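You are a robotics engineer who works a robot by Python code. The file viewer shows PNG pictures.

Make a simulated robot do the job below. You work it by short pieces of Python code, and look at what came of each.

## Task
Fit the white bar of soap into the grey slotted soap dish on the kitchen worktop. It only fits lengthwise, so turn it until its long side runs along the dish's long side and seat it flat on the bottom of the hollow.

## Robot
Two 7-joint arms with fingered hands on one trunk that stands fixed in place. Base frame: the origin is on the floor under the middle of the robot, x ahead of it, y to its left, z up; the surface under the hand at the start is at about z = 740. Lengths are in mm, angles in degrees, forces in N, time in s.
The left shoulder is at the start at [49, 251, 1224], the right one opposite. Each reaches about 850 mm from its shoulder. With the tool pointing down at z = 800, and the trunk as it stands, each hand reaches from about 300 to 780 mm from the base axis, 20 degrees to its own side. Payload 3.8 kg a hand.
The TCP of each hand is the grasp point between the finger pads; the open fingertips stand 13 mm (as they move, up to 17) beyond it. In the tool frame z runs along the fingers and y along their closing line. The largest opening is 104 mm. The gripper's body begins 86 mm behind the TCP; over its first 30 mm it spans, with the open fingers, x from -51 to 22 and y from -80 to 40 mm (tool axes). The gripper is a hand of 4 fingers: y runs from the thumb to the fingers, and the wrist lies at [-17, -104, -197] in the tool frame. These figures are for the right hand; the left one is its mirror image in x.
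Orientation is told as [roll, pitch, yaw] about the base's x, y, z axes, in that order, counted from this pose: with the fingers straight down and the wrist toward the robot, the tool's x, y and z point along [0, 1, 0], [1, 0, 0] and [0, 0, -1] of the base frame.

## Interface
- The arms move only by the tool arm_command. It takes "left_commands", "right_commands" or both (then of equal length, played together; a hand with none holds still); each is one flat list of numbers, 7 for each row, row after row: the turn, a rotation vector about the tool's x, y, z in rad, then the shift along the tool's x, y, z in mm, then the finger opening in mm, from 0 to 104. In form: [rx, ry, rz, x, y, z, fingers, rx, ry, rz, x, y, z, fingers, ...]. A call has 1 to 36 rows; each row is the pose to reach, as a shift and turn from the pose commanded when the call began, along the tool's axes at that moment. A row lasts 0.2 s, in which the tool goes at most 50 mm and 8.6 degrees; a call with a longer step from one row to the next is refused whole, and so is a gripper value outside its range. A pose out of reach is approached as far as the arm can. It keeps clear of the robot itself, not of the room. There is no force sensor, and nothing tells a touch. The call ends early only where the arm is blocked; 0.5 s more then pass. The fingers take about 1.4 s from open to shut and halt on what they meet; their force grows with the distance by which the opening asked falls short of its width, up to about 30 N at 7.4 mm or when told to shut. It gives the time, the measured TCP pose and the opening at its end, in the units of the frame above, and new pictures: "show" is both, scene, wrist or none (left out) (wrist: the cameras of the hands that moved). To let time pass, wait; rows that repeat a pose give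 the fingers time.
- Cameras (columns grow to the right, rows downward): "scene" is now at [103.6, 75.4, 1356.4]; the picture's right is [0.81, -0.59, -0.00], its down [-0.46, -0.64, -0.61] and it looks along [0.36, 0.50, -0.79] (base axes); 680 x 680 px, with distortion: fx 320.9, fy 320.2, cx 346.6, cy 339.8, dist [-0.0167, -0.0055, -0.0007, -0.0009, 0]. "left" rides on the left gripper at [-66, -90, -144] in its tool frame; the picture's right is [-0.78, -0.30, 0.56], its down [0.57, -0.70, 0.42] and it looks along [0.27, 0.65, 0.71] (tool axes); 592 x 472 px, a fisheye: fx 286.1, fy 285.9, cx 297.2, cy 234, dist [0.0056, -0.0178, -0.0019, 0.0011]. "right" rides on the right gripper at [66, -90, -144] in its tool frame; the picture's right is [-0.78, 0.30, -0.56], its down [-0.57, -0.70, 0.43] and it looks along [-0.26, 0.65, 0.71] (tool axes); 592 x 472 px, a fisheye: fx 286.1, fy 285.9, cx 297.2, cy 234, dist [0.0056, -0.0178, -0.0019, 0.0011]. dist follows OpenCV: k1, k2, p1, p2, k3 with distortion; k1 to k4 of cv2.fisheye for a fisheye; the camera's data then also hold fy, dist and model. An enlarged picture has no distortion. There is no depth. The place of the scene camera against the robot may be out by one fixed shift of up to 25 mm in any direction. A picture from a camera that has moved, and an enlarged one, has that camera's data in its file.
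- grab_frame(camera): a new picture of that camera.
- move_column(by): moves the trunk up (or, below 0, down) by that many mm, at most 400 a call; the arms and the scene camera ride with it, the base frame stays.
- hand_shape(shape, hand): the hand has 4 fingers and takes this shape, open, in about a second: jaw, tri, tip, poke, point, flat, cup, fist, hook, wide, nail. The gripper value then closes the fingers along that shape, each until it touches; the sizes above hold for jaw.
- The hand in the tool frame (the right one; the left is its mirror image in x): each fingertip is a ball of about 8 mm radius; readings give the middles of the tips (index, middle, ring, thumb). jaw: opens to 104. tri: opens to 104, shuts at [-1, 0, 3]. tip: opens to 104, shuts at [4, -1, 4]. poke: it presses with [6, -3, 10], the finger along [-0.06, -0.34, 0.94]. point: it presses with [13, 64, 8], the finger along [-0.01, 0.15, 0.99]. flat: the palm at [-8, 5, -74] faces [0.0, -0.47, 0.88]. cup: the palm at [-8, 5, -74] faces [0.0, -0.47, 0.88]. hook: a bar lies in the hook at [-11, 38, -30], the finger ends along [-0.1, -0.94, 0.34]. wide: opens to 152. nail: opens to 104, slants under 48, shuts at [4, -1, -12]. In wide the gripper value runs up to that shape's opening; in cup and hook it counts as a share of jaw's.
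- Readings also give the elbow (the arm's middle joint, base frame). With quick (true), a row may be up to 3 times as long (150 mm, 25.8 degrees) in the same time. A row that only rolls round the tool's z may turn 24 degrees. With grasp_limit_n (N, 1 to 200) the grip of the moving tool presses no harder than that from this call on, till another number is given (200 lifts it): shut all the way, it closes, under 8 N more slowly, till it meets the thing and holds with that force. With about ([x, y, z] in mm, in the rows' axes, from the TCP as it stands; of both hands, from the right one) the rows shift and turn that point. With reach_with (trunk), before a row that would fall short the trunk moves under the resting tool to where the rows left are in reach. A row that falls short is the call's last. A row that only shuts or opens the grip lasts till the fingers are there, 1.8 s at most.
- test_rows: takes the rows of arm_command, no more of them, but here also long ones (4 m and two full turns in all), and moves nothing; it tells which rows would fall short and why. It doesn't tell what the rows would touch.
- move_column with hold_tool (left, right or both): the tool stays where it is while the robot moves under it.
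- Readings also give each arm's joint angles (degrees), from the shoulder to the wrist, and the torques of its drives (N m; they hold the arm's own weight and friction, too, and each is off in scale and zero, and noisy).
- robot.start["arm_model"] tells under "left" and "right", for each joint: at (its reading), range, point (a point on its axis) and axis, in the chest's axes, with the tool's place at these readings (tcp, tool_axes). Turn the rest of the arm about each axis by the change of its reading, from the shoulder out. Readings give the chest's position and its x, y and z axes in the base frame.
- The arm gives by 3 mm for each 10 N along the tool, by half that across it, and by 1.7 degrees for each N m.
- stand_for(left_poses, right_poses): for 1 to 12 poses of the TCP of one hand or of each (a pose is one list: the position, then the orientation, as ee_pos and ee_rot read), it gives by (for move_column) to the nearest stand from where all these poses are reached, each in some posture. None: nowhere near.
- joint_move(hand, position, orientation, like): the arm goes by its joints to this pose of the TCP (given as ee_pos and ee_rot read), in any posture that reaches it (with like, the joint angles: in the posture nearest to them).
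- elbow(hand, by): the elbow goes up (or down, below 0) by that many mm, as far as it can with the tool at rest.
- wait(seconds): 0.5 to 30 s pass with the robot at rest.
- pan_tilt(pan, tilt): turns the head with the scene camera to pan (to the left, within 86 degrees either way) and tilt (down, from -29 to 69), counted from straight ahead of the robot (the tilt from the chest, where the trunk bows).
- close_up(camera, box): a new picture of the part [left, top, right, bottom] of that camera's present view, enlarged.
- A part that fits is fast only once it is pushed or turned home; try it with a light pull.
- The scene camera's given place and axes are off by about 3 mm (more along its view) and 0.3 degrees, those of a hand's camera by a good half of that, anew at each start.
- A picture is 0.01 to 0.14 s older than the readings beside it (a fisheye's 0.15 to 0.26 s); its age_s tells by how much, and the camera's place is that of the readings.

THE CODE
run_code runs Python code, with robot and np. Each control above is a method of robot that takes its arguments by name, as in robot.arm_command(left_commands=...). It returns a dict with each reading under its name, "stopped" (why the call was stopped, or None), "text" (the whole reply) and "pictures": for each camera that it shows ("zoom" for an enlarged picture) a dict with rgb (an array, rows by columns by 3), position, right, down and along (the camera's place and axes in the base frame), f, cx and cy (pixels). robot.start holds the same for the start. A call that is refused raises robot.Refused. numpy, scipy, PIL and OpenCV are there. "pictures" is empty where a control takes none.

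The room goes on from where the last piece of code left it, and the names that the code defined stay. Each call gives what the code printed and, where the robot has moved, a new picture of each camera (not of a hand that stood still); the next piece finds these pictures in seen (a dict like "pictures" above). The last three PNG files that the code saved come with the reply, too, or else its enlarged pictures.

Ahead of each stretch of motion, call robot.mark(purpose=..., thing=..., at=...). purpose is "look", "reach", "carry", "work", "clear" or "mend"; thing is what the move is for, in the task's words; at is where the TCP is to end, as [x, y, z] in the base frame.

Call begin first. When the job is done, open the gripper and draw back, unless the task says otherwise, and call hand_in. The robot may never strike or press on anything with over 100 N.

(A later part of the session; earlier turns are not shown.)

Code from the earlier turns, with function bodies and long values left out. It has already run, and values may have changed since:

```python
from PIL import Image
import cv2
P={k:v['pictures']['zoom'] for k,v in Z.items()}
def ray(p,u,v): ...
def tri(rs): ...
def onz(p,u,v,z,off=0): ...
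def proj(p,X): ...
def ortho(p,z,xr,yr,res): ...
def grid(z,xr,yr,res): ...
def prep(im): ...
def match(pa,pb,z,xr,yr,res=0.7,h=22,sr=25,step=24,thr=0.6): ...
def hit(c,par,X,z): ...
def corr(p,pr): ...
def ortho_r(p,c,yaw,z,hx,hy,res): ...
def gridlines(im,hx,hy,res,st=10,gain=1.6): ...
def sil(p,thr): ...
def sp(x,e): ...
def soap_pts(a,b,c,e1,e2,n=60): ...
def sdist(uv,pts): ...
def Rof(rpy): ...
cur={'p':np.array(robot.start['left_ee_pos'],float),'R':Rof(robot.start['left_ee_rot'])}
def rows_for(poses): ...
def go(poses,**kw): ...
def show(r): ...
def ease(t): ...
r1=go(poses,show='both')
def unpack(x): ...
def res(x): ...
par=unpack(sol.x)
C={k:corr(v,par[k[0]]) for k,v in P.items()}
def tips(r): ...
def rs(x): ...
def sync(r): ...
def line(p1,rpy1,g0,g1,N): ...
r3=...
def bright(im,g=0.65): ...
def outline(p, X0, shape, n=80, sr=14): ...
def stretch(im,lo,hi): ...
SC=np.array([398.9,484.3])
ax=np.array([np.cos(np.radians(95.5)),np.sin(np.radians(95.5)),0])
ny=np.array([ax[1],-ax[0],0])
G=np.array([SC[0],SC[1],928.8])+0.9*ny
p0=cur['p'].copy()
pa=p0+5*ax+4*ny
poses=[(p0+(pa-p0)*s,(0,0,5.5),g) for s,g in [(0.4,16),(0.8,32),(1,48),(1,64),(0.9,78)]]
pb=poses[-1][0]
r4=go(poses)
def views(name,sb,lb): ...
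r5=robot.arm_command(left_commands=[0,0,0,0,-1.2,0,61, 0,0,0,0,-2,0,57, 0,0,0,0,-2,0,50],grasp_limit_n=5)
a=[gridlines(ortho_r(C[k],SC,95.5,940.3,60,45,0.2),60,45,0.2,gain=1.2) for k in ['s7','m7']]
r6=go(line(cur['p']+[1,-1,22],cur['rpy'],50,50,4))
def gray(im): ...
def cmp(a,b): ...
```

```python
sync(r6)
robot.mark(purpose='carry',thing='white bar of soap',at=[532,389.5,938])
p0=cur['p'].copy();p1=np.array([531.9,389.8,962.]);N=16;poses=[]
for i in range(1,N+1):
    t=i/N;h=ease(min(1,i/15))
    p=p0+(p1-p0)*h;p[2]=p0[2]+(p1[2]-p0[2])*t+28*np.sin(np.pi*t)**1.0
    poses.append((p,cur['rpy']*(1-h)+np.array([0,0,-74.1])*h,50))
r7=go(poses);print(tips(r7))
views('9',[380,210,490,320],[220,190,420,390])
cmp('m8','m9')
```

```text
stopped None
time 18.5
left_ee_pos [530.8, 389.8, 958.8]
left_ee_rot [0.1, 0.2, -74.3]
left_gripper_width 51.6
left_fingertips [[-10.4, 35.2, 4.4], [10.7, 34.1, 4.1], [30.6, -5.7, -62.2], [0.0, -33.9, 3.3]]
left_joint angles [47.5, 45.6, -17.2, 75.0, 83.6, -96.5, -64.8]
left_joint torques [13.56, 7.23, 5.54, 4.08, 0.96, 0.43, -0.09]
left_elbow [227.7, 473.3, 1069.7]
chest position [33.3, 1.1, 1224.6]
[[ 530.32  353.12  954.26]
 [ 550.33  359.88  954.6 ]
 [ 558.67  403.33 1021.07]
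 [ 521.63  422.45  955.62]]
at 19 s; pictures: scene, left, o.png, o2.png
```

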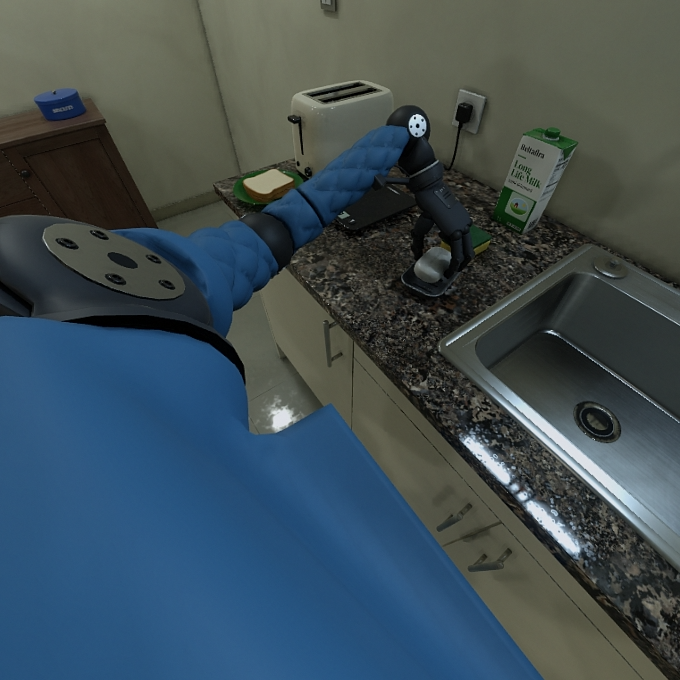

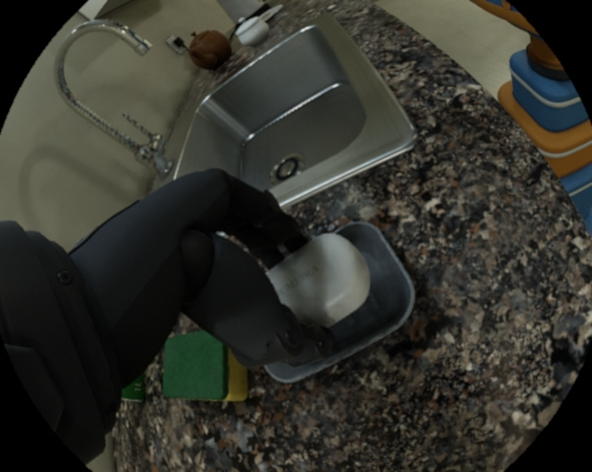

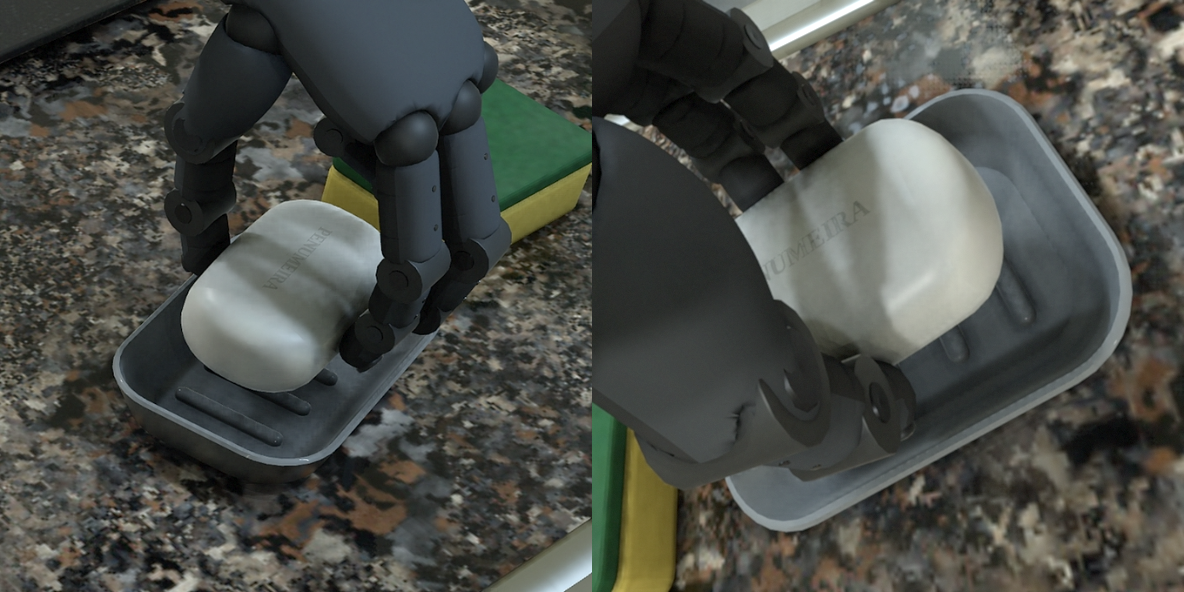

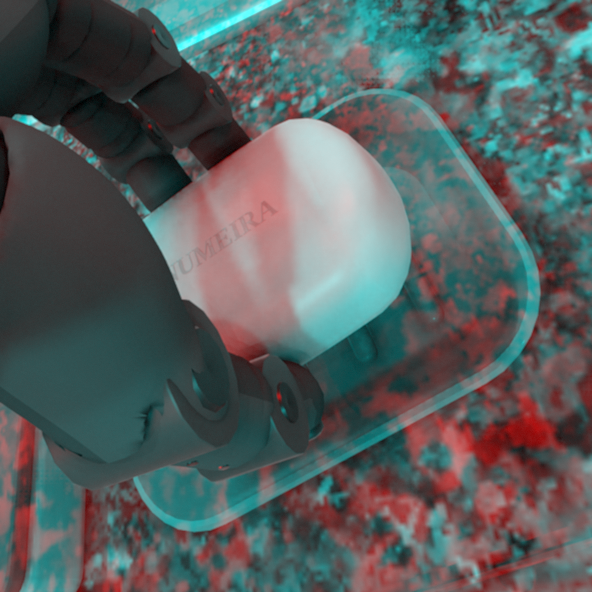

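```python
def handcorr(p,r):
    Q=Rof(r['left_ee_rot'])@Rof(r1['left_ee_rot']).T
    return corr(p,np.concatenate([Q@par['m'][:3],Q@par['m'][3:]]))
C['m9']=handcorr(P['m9'],r7)
D=np.array([531.9,389.6]);ed=np.array([np.cos(np.radians(15.8)),np.sin(np.radians(15.8))]);nd=np.array([-ed[1],ed[0]])
def indish(X): return np.array([(X[:2]-D)@ed,(X[:2]-D)@nd,X[2]])
for t in tips(r7)[[0,1,3]]: print('tip',indish(t))
for s,m in [((271,288),(277,207))]:
    pass
a=[gridlines(ortho_r(C[k],D,15.8,934.5,75,55,0.25),75,55,0.25,gain=1.8) for k in ['s9','m9']]
b=[gridlines(ortho_r(C[k],D,15.8,958.8+11,75,55,0.25),75,55,0.25,gain=1.5) for k in ['s9','m9']]
Image.fromarray(np.vstack([np.hstack(a),np.hstack(b)])).save('o.png')
```

```text
tip [-11.46 -34.67 954.26]
tip [  9.64 -33.61 954.6 ]
tip [ -0.94  34.4  955.62]
at 19 s; pictures: o.png
```

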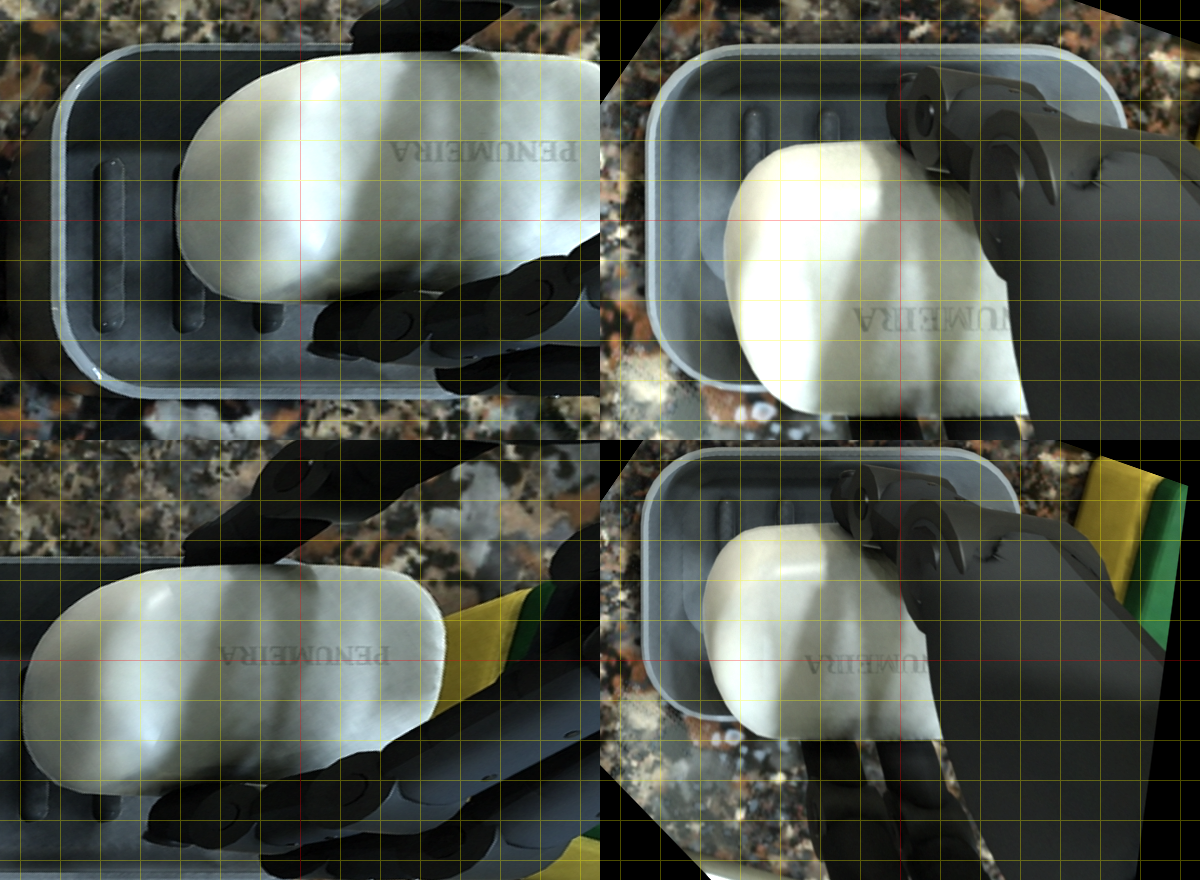

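```python
sync(r7)
T=cur['p'].copy();T[:2]+=1.0*ed-0.7*nd;T[2]=938.6
robot.mark(purpose='carry',thing='white bar of soap',at=[float(t) for t in T])
r8=go(line(T,(0,0,-74.2),50,50,5))
for t in tips(r8)[[0,1,3]]: print('tip',indish(t))
views('10',[385,225,485,325],[220,190,440,410])
C['m10']=handcorr(P['m10'],r8)
a=[gridlines(ortho_r(C[k],D,15.8,934.5,75,55,0.25),75,55,0.25,gain=1.8) for k in ['s10','m10']]
Image.fromarray(np.hstack(a)).save('o3.png')
views('10',[385,225,485,325],[220,190,420,390])
cmp('m9','m10')
```

```text
stopped None
time 19.8
left_ee_pos [533.2, 388.3, 942.3]
left_ee_rot [-0.4, -0.2, -74.2]
left_gripper_width 51.5
left_fingertips [[-10.4, 35.2, 4.4], [10.7, 34.1, 4.1], [30.6, -5.7, -62.2], [-0.2, -32.4, 2.9]]
left_joint angles [46.6, 44.7, -17.5, 72.9, 83.1, -95.3, -66.6]
left_joint torques [12.89, 5.9, 4.04, 3.03, 0.41, 0.4, -0.16]
left_elbow [227.3, 470.4, 1066.4]
chest position [32.8, 0.7, 1224.7]
tip [ -9.53 -36.82 938.1 ]
tip [ 11.57 -35.72 938.24]
tip [  0.68  30.78 939.29]
at 20 s; pictures: scene, left, o3.png, o.png, o2.png
```

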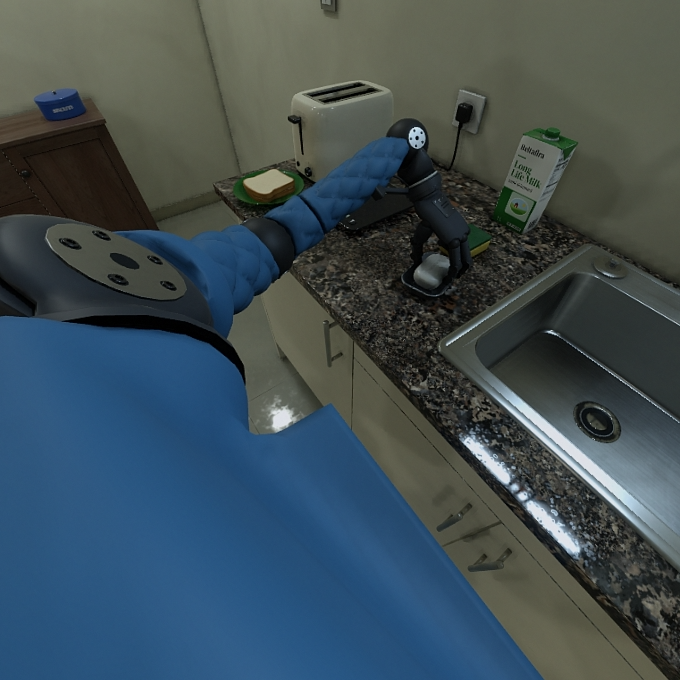

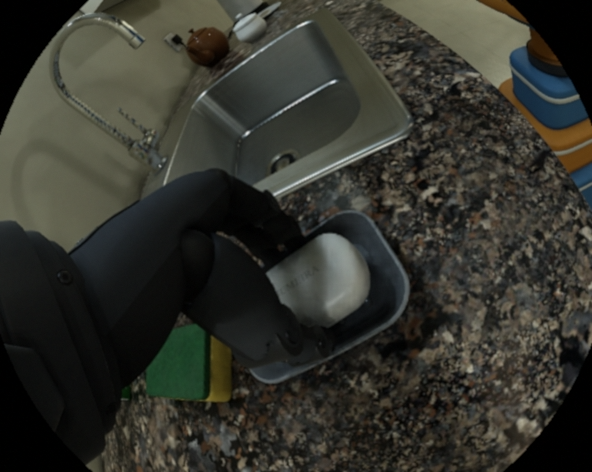

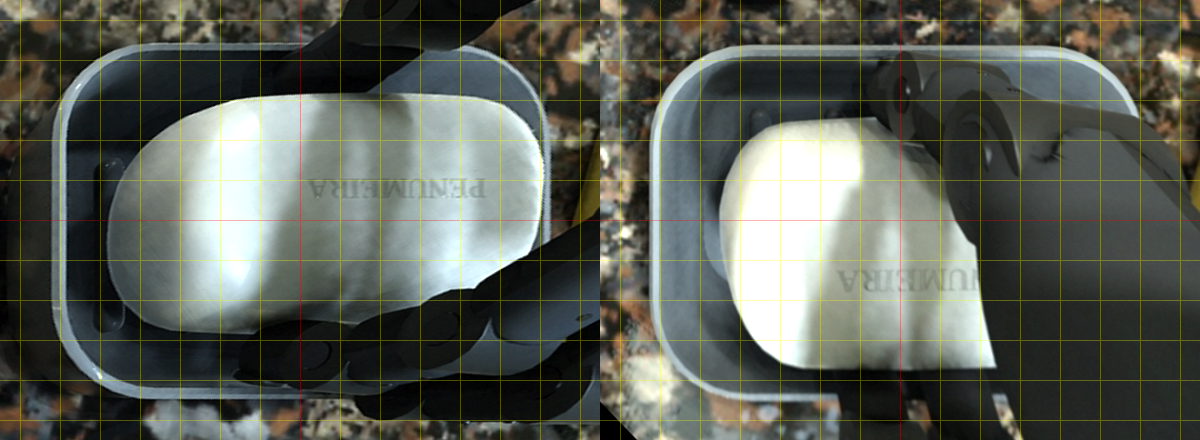

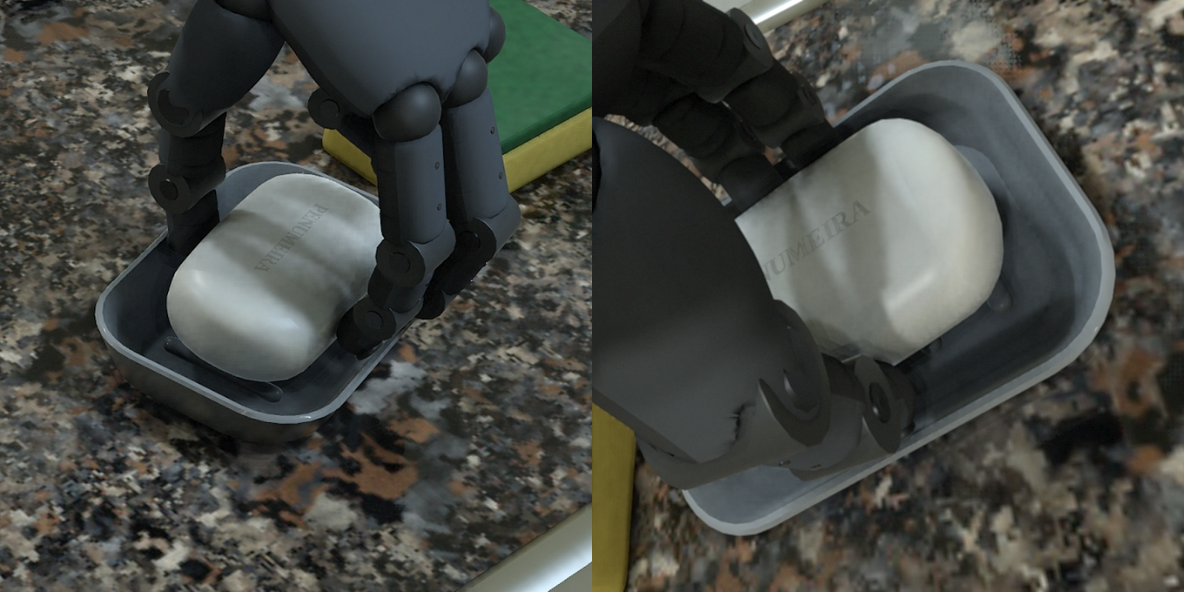

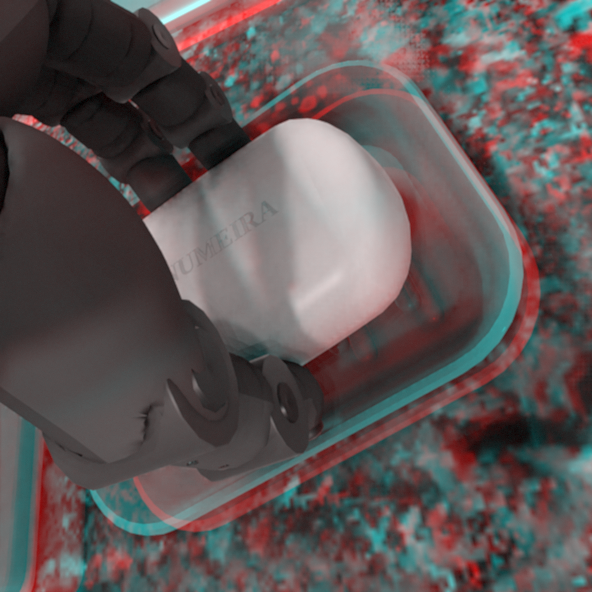

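```python
sync(r8)
T=cur['p'].copy();T[:2]+=-0.5*ed+1.5*nd;T[2]=938.0
r9=go([(cur['p']+np.array([*(T-cur['p'])[:2],-1.5]),cur['rpy'],50),(T,cur['rpy'],50)])
for t in tips(r9)[[0,1,3]]: print('tip',indish(t))
views('11',[385,225,485,325],[220,190,420,390])
C['m11']=handcorr(P['m11'],r9)
a=[gridlines(ortho_r(C[k],D,15.8,934.5,75,55,0.25),75,55,0.25,gain=1.8) for k in ['s11','m11']]
Image.fromarray(np.hstack(a)).save('o3.png')
cmp('m10','m11')
```

```text
stopped None
time 20.7
left_ee_pos [532.5, 389.3, 941.4]
left_ee_rot [-0.2, -0.4, -74.0]
left_gripper_width 50.8
left_fingertips [[-10.4, 35.2, 4.4], [10.7, 34.1, 4.1], [29.9, -5.1, -62.7], [-0.2, -32.4, 2.9]]
left_joint angles [46.4, 44.8, -17.4, 72.8, 83.2, -95.0, -67.0]
left_joint torques [9.82, 6.45, 2.75, 1.88, -0.22, -0.08, -0.19]
left_elbow [227.3, 471.9, 1068.3]
chest position [32.2, 0.1, 1222.8]
tip [ -9.8  -35.72 937.28]
tip [ 11.3  -34.54 937.5 ]
tip [  0.17  31.93 938.27]
at 21 s; pictures: scene, o.png, o3.png, o2.png
```

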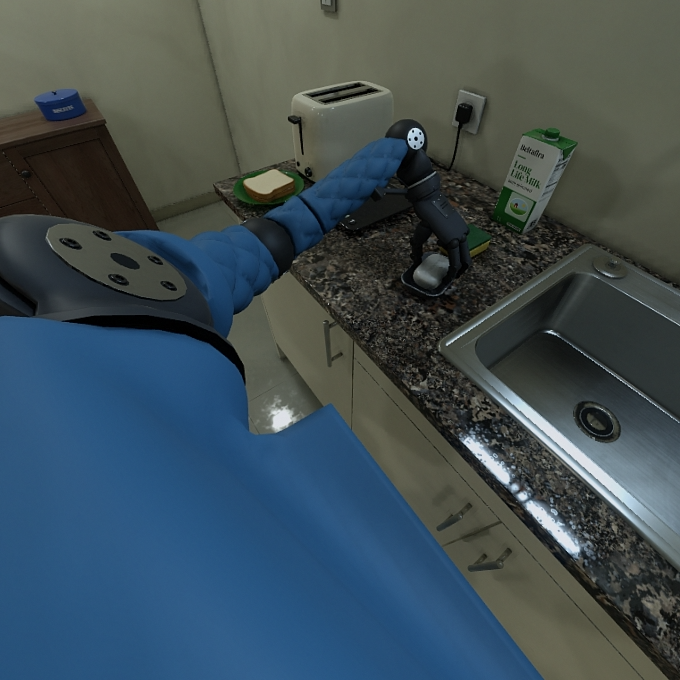

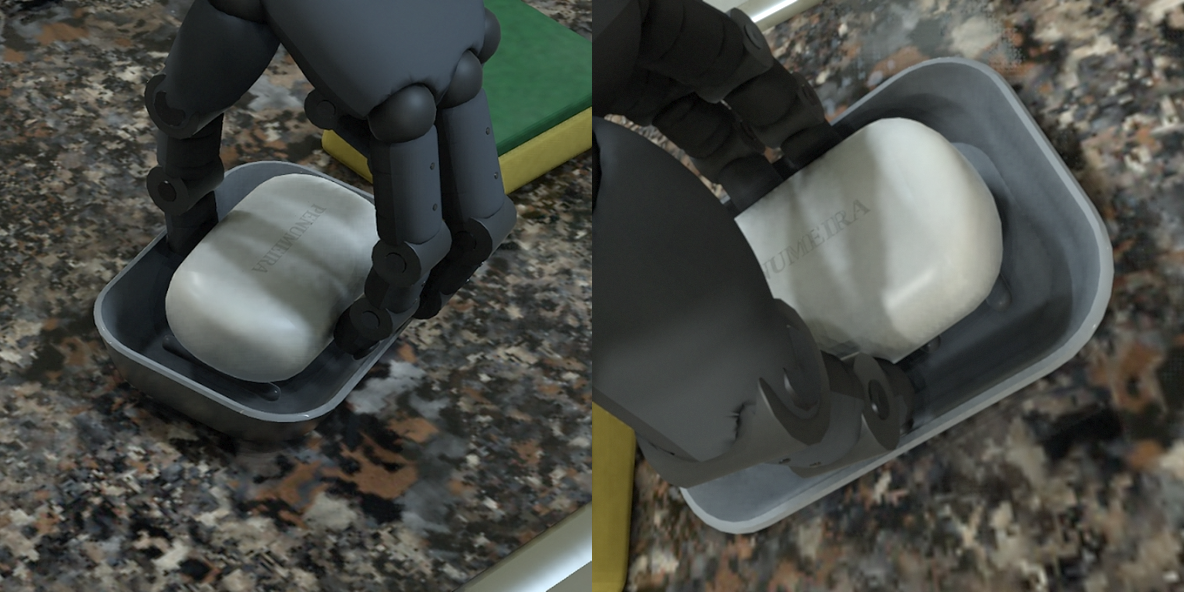

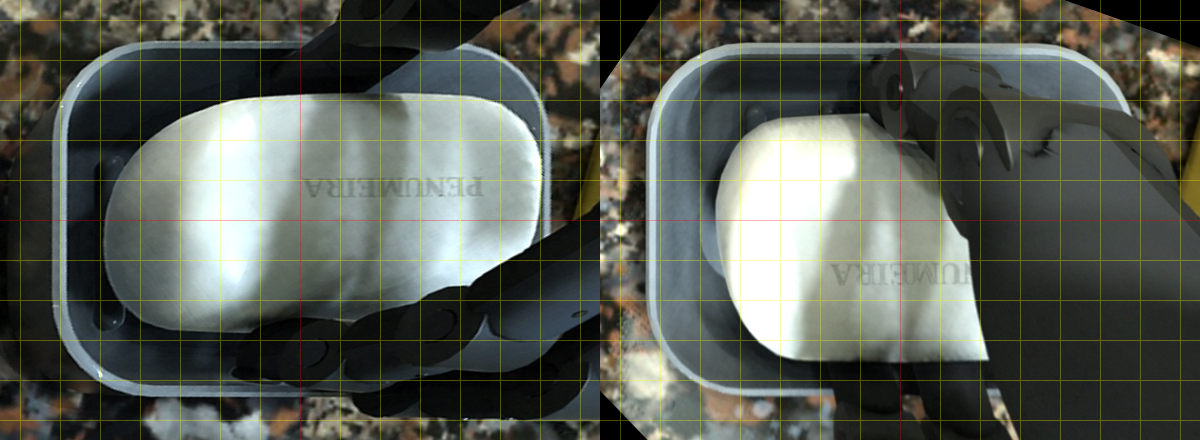

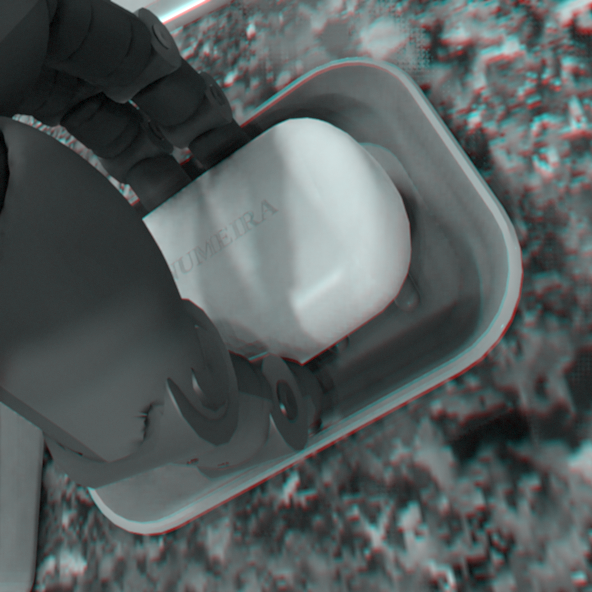

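```python
sync(r9)
robot.mark(purpose='clear',thing='white bar of soap',at=[522,402,1080])
rows=[]
for up,back,g in [(1.5,0,55),(3,0,57),(4.5,0,58),(7,0,60),(14,0,63),(28,0,68),(50,0,74),(78,3,80),(105,8,85),(128,13,88),(140,16,90)]:
    rows+=[0,0,0,-0.4*back,-back,-up,g]
r10=robot.arm_command(left_commands=rows,show='both');show(r10)
P['s12']=robot.close_up(camera='scene',box=[385,225,485,325])['pictures']['zoom'];C['s12']=corr(P['s12'],par['s'])
lc=handcorr(r10['pictures']['left'],r10);uv=proj(lc,np.array([532,389.5,930.]));print(uv)
P['m12']=robot.close_up(camera='left',box=[int(uv[0]-70),int(uv[1]-70),int(uv[0]+70),int(uv[1]+70)])['pictures']['zoom'];C['m12']=handcorr(P['m12'],r10)
P['r12']=robot.close_up(camera='right',box=[2,140,68,210])['pictures']['zoom'];C['r12']=corr(P['r12'],par['r'])
Image.fromarray(np.hstack([cv2.resize(bright(P[k]['rgb'],0.8),(592,592)) for k in ['s12','m12','r12']])).save('o.png')
```

```text
stopped None
time 23.5
left_ee_pos [521.2, 404.9, 1075.9]
left_ee_rot [-0.4, -0.1, -74.1]
left_gripper_width 88.7
left_fingertips [[-11.6, 52.2, 4.2], [10.3, 52.0, 3.8], [30.1, -7.7, -53.5], [0.3, -53.7, 3.3]]
left_joint angles [63.0, 52.0, -24.0, 75.2, 93.3, -104.1, -56.9]
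left_joint torques [13.02, 4.74, 5.75, 2.64, 0.77, 0.42, -0.09]
left_elbow [238.8, 497.0, 1135.2]
chest position [33.2, 1.5, 1222.6]
[363.96 319.24]
at 24 s; pictures: scene, left, o.png
```

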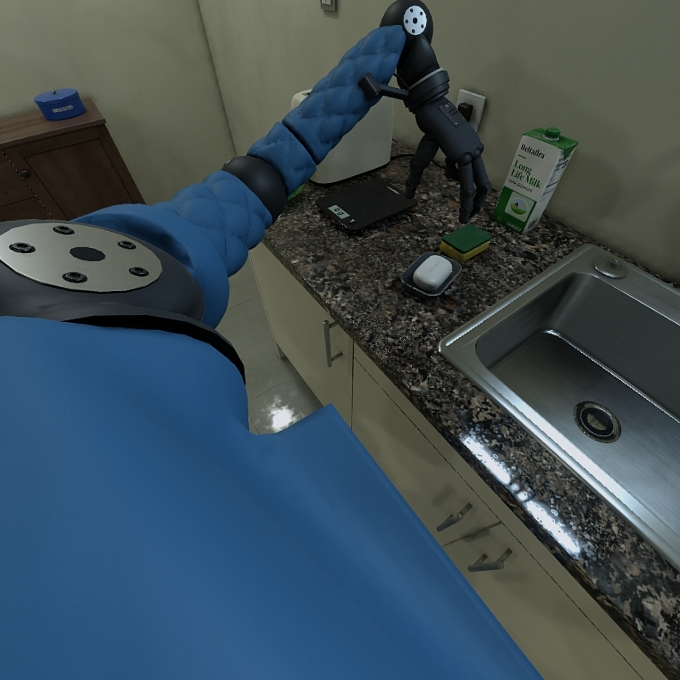

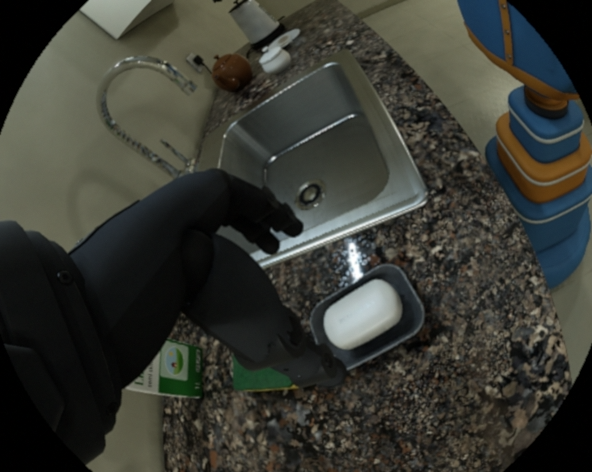

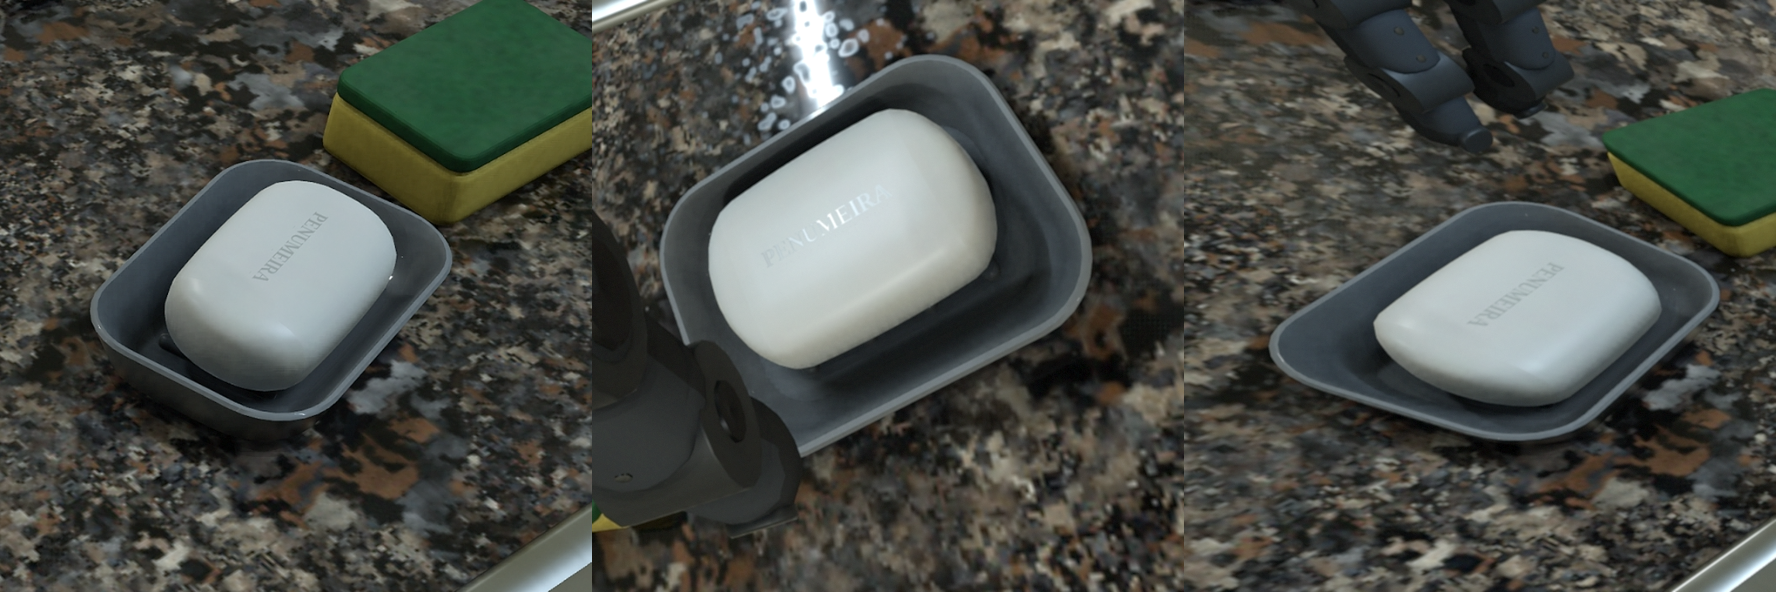

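```python
k=680/592
for s,r in [((327*k,217*k),(1562-1184,265)),((262*k,282*k),(1483-1184,327))]:
    X,e=tri([ray(C['s12'],*s),ray(C['r12'],*r)]);print(indish(X),np.array(e))
a=[gridlines(ortho_r(C[c],D,15.8,934.5,75,55,0.25),75,55,0.25,gain=1.3) for c in ['s12','m12','r12']]
b=[gridlines(ortho_r(C[c],D,15.8,948.7,75,55,0.25),75,55,0.25,gain=1.1) for c in ['s12','m12','r12']]
Image.fromarray(np.vstack([np.hstack(a),np.hstack(b)])).save('o.png')
```

```text
[ 19.94  -2.88 952.33] [1.14 1.14]
[-21.6   -2.3  951.22] [0.5 0.5]
at 24 s; pictures: o.png
```

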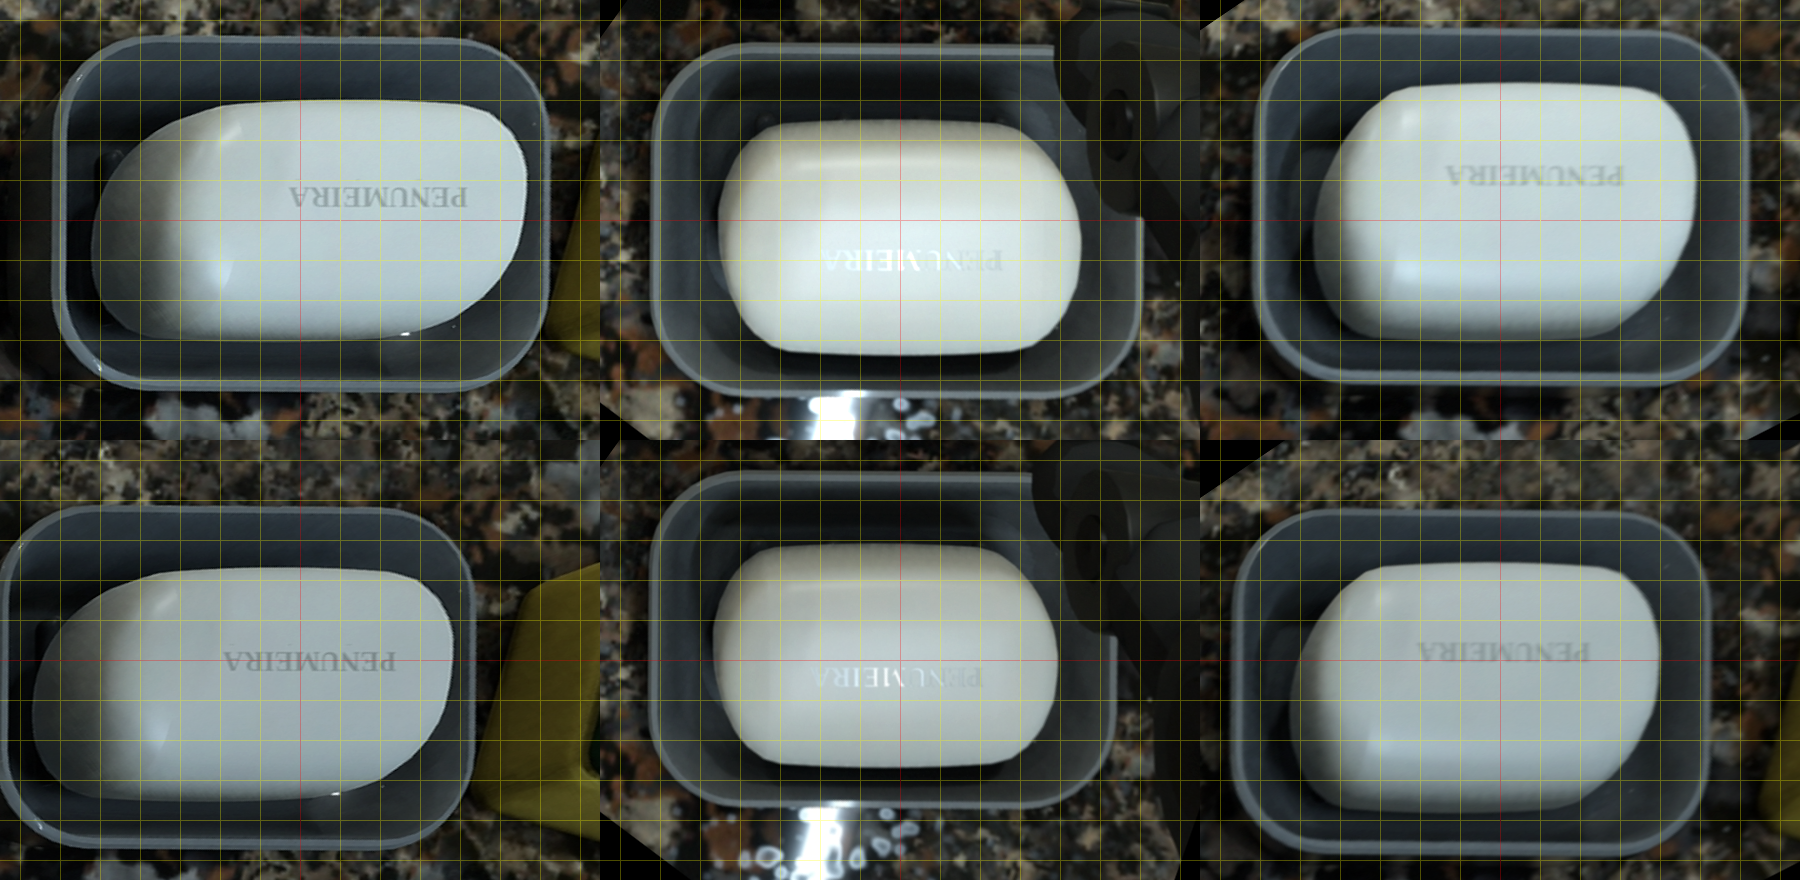

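Request:
hand_in()

```text
Handed in.
```

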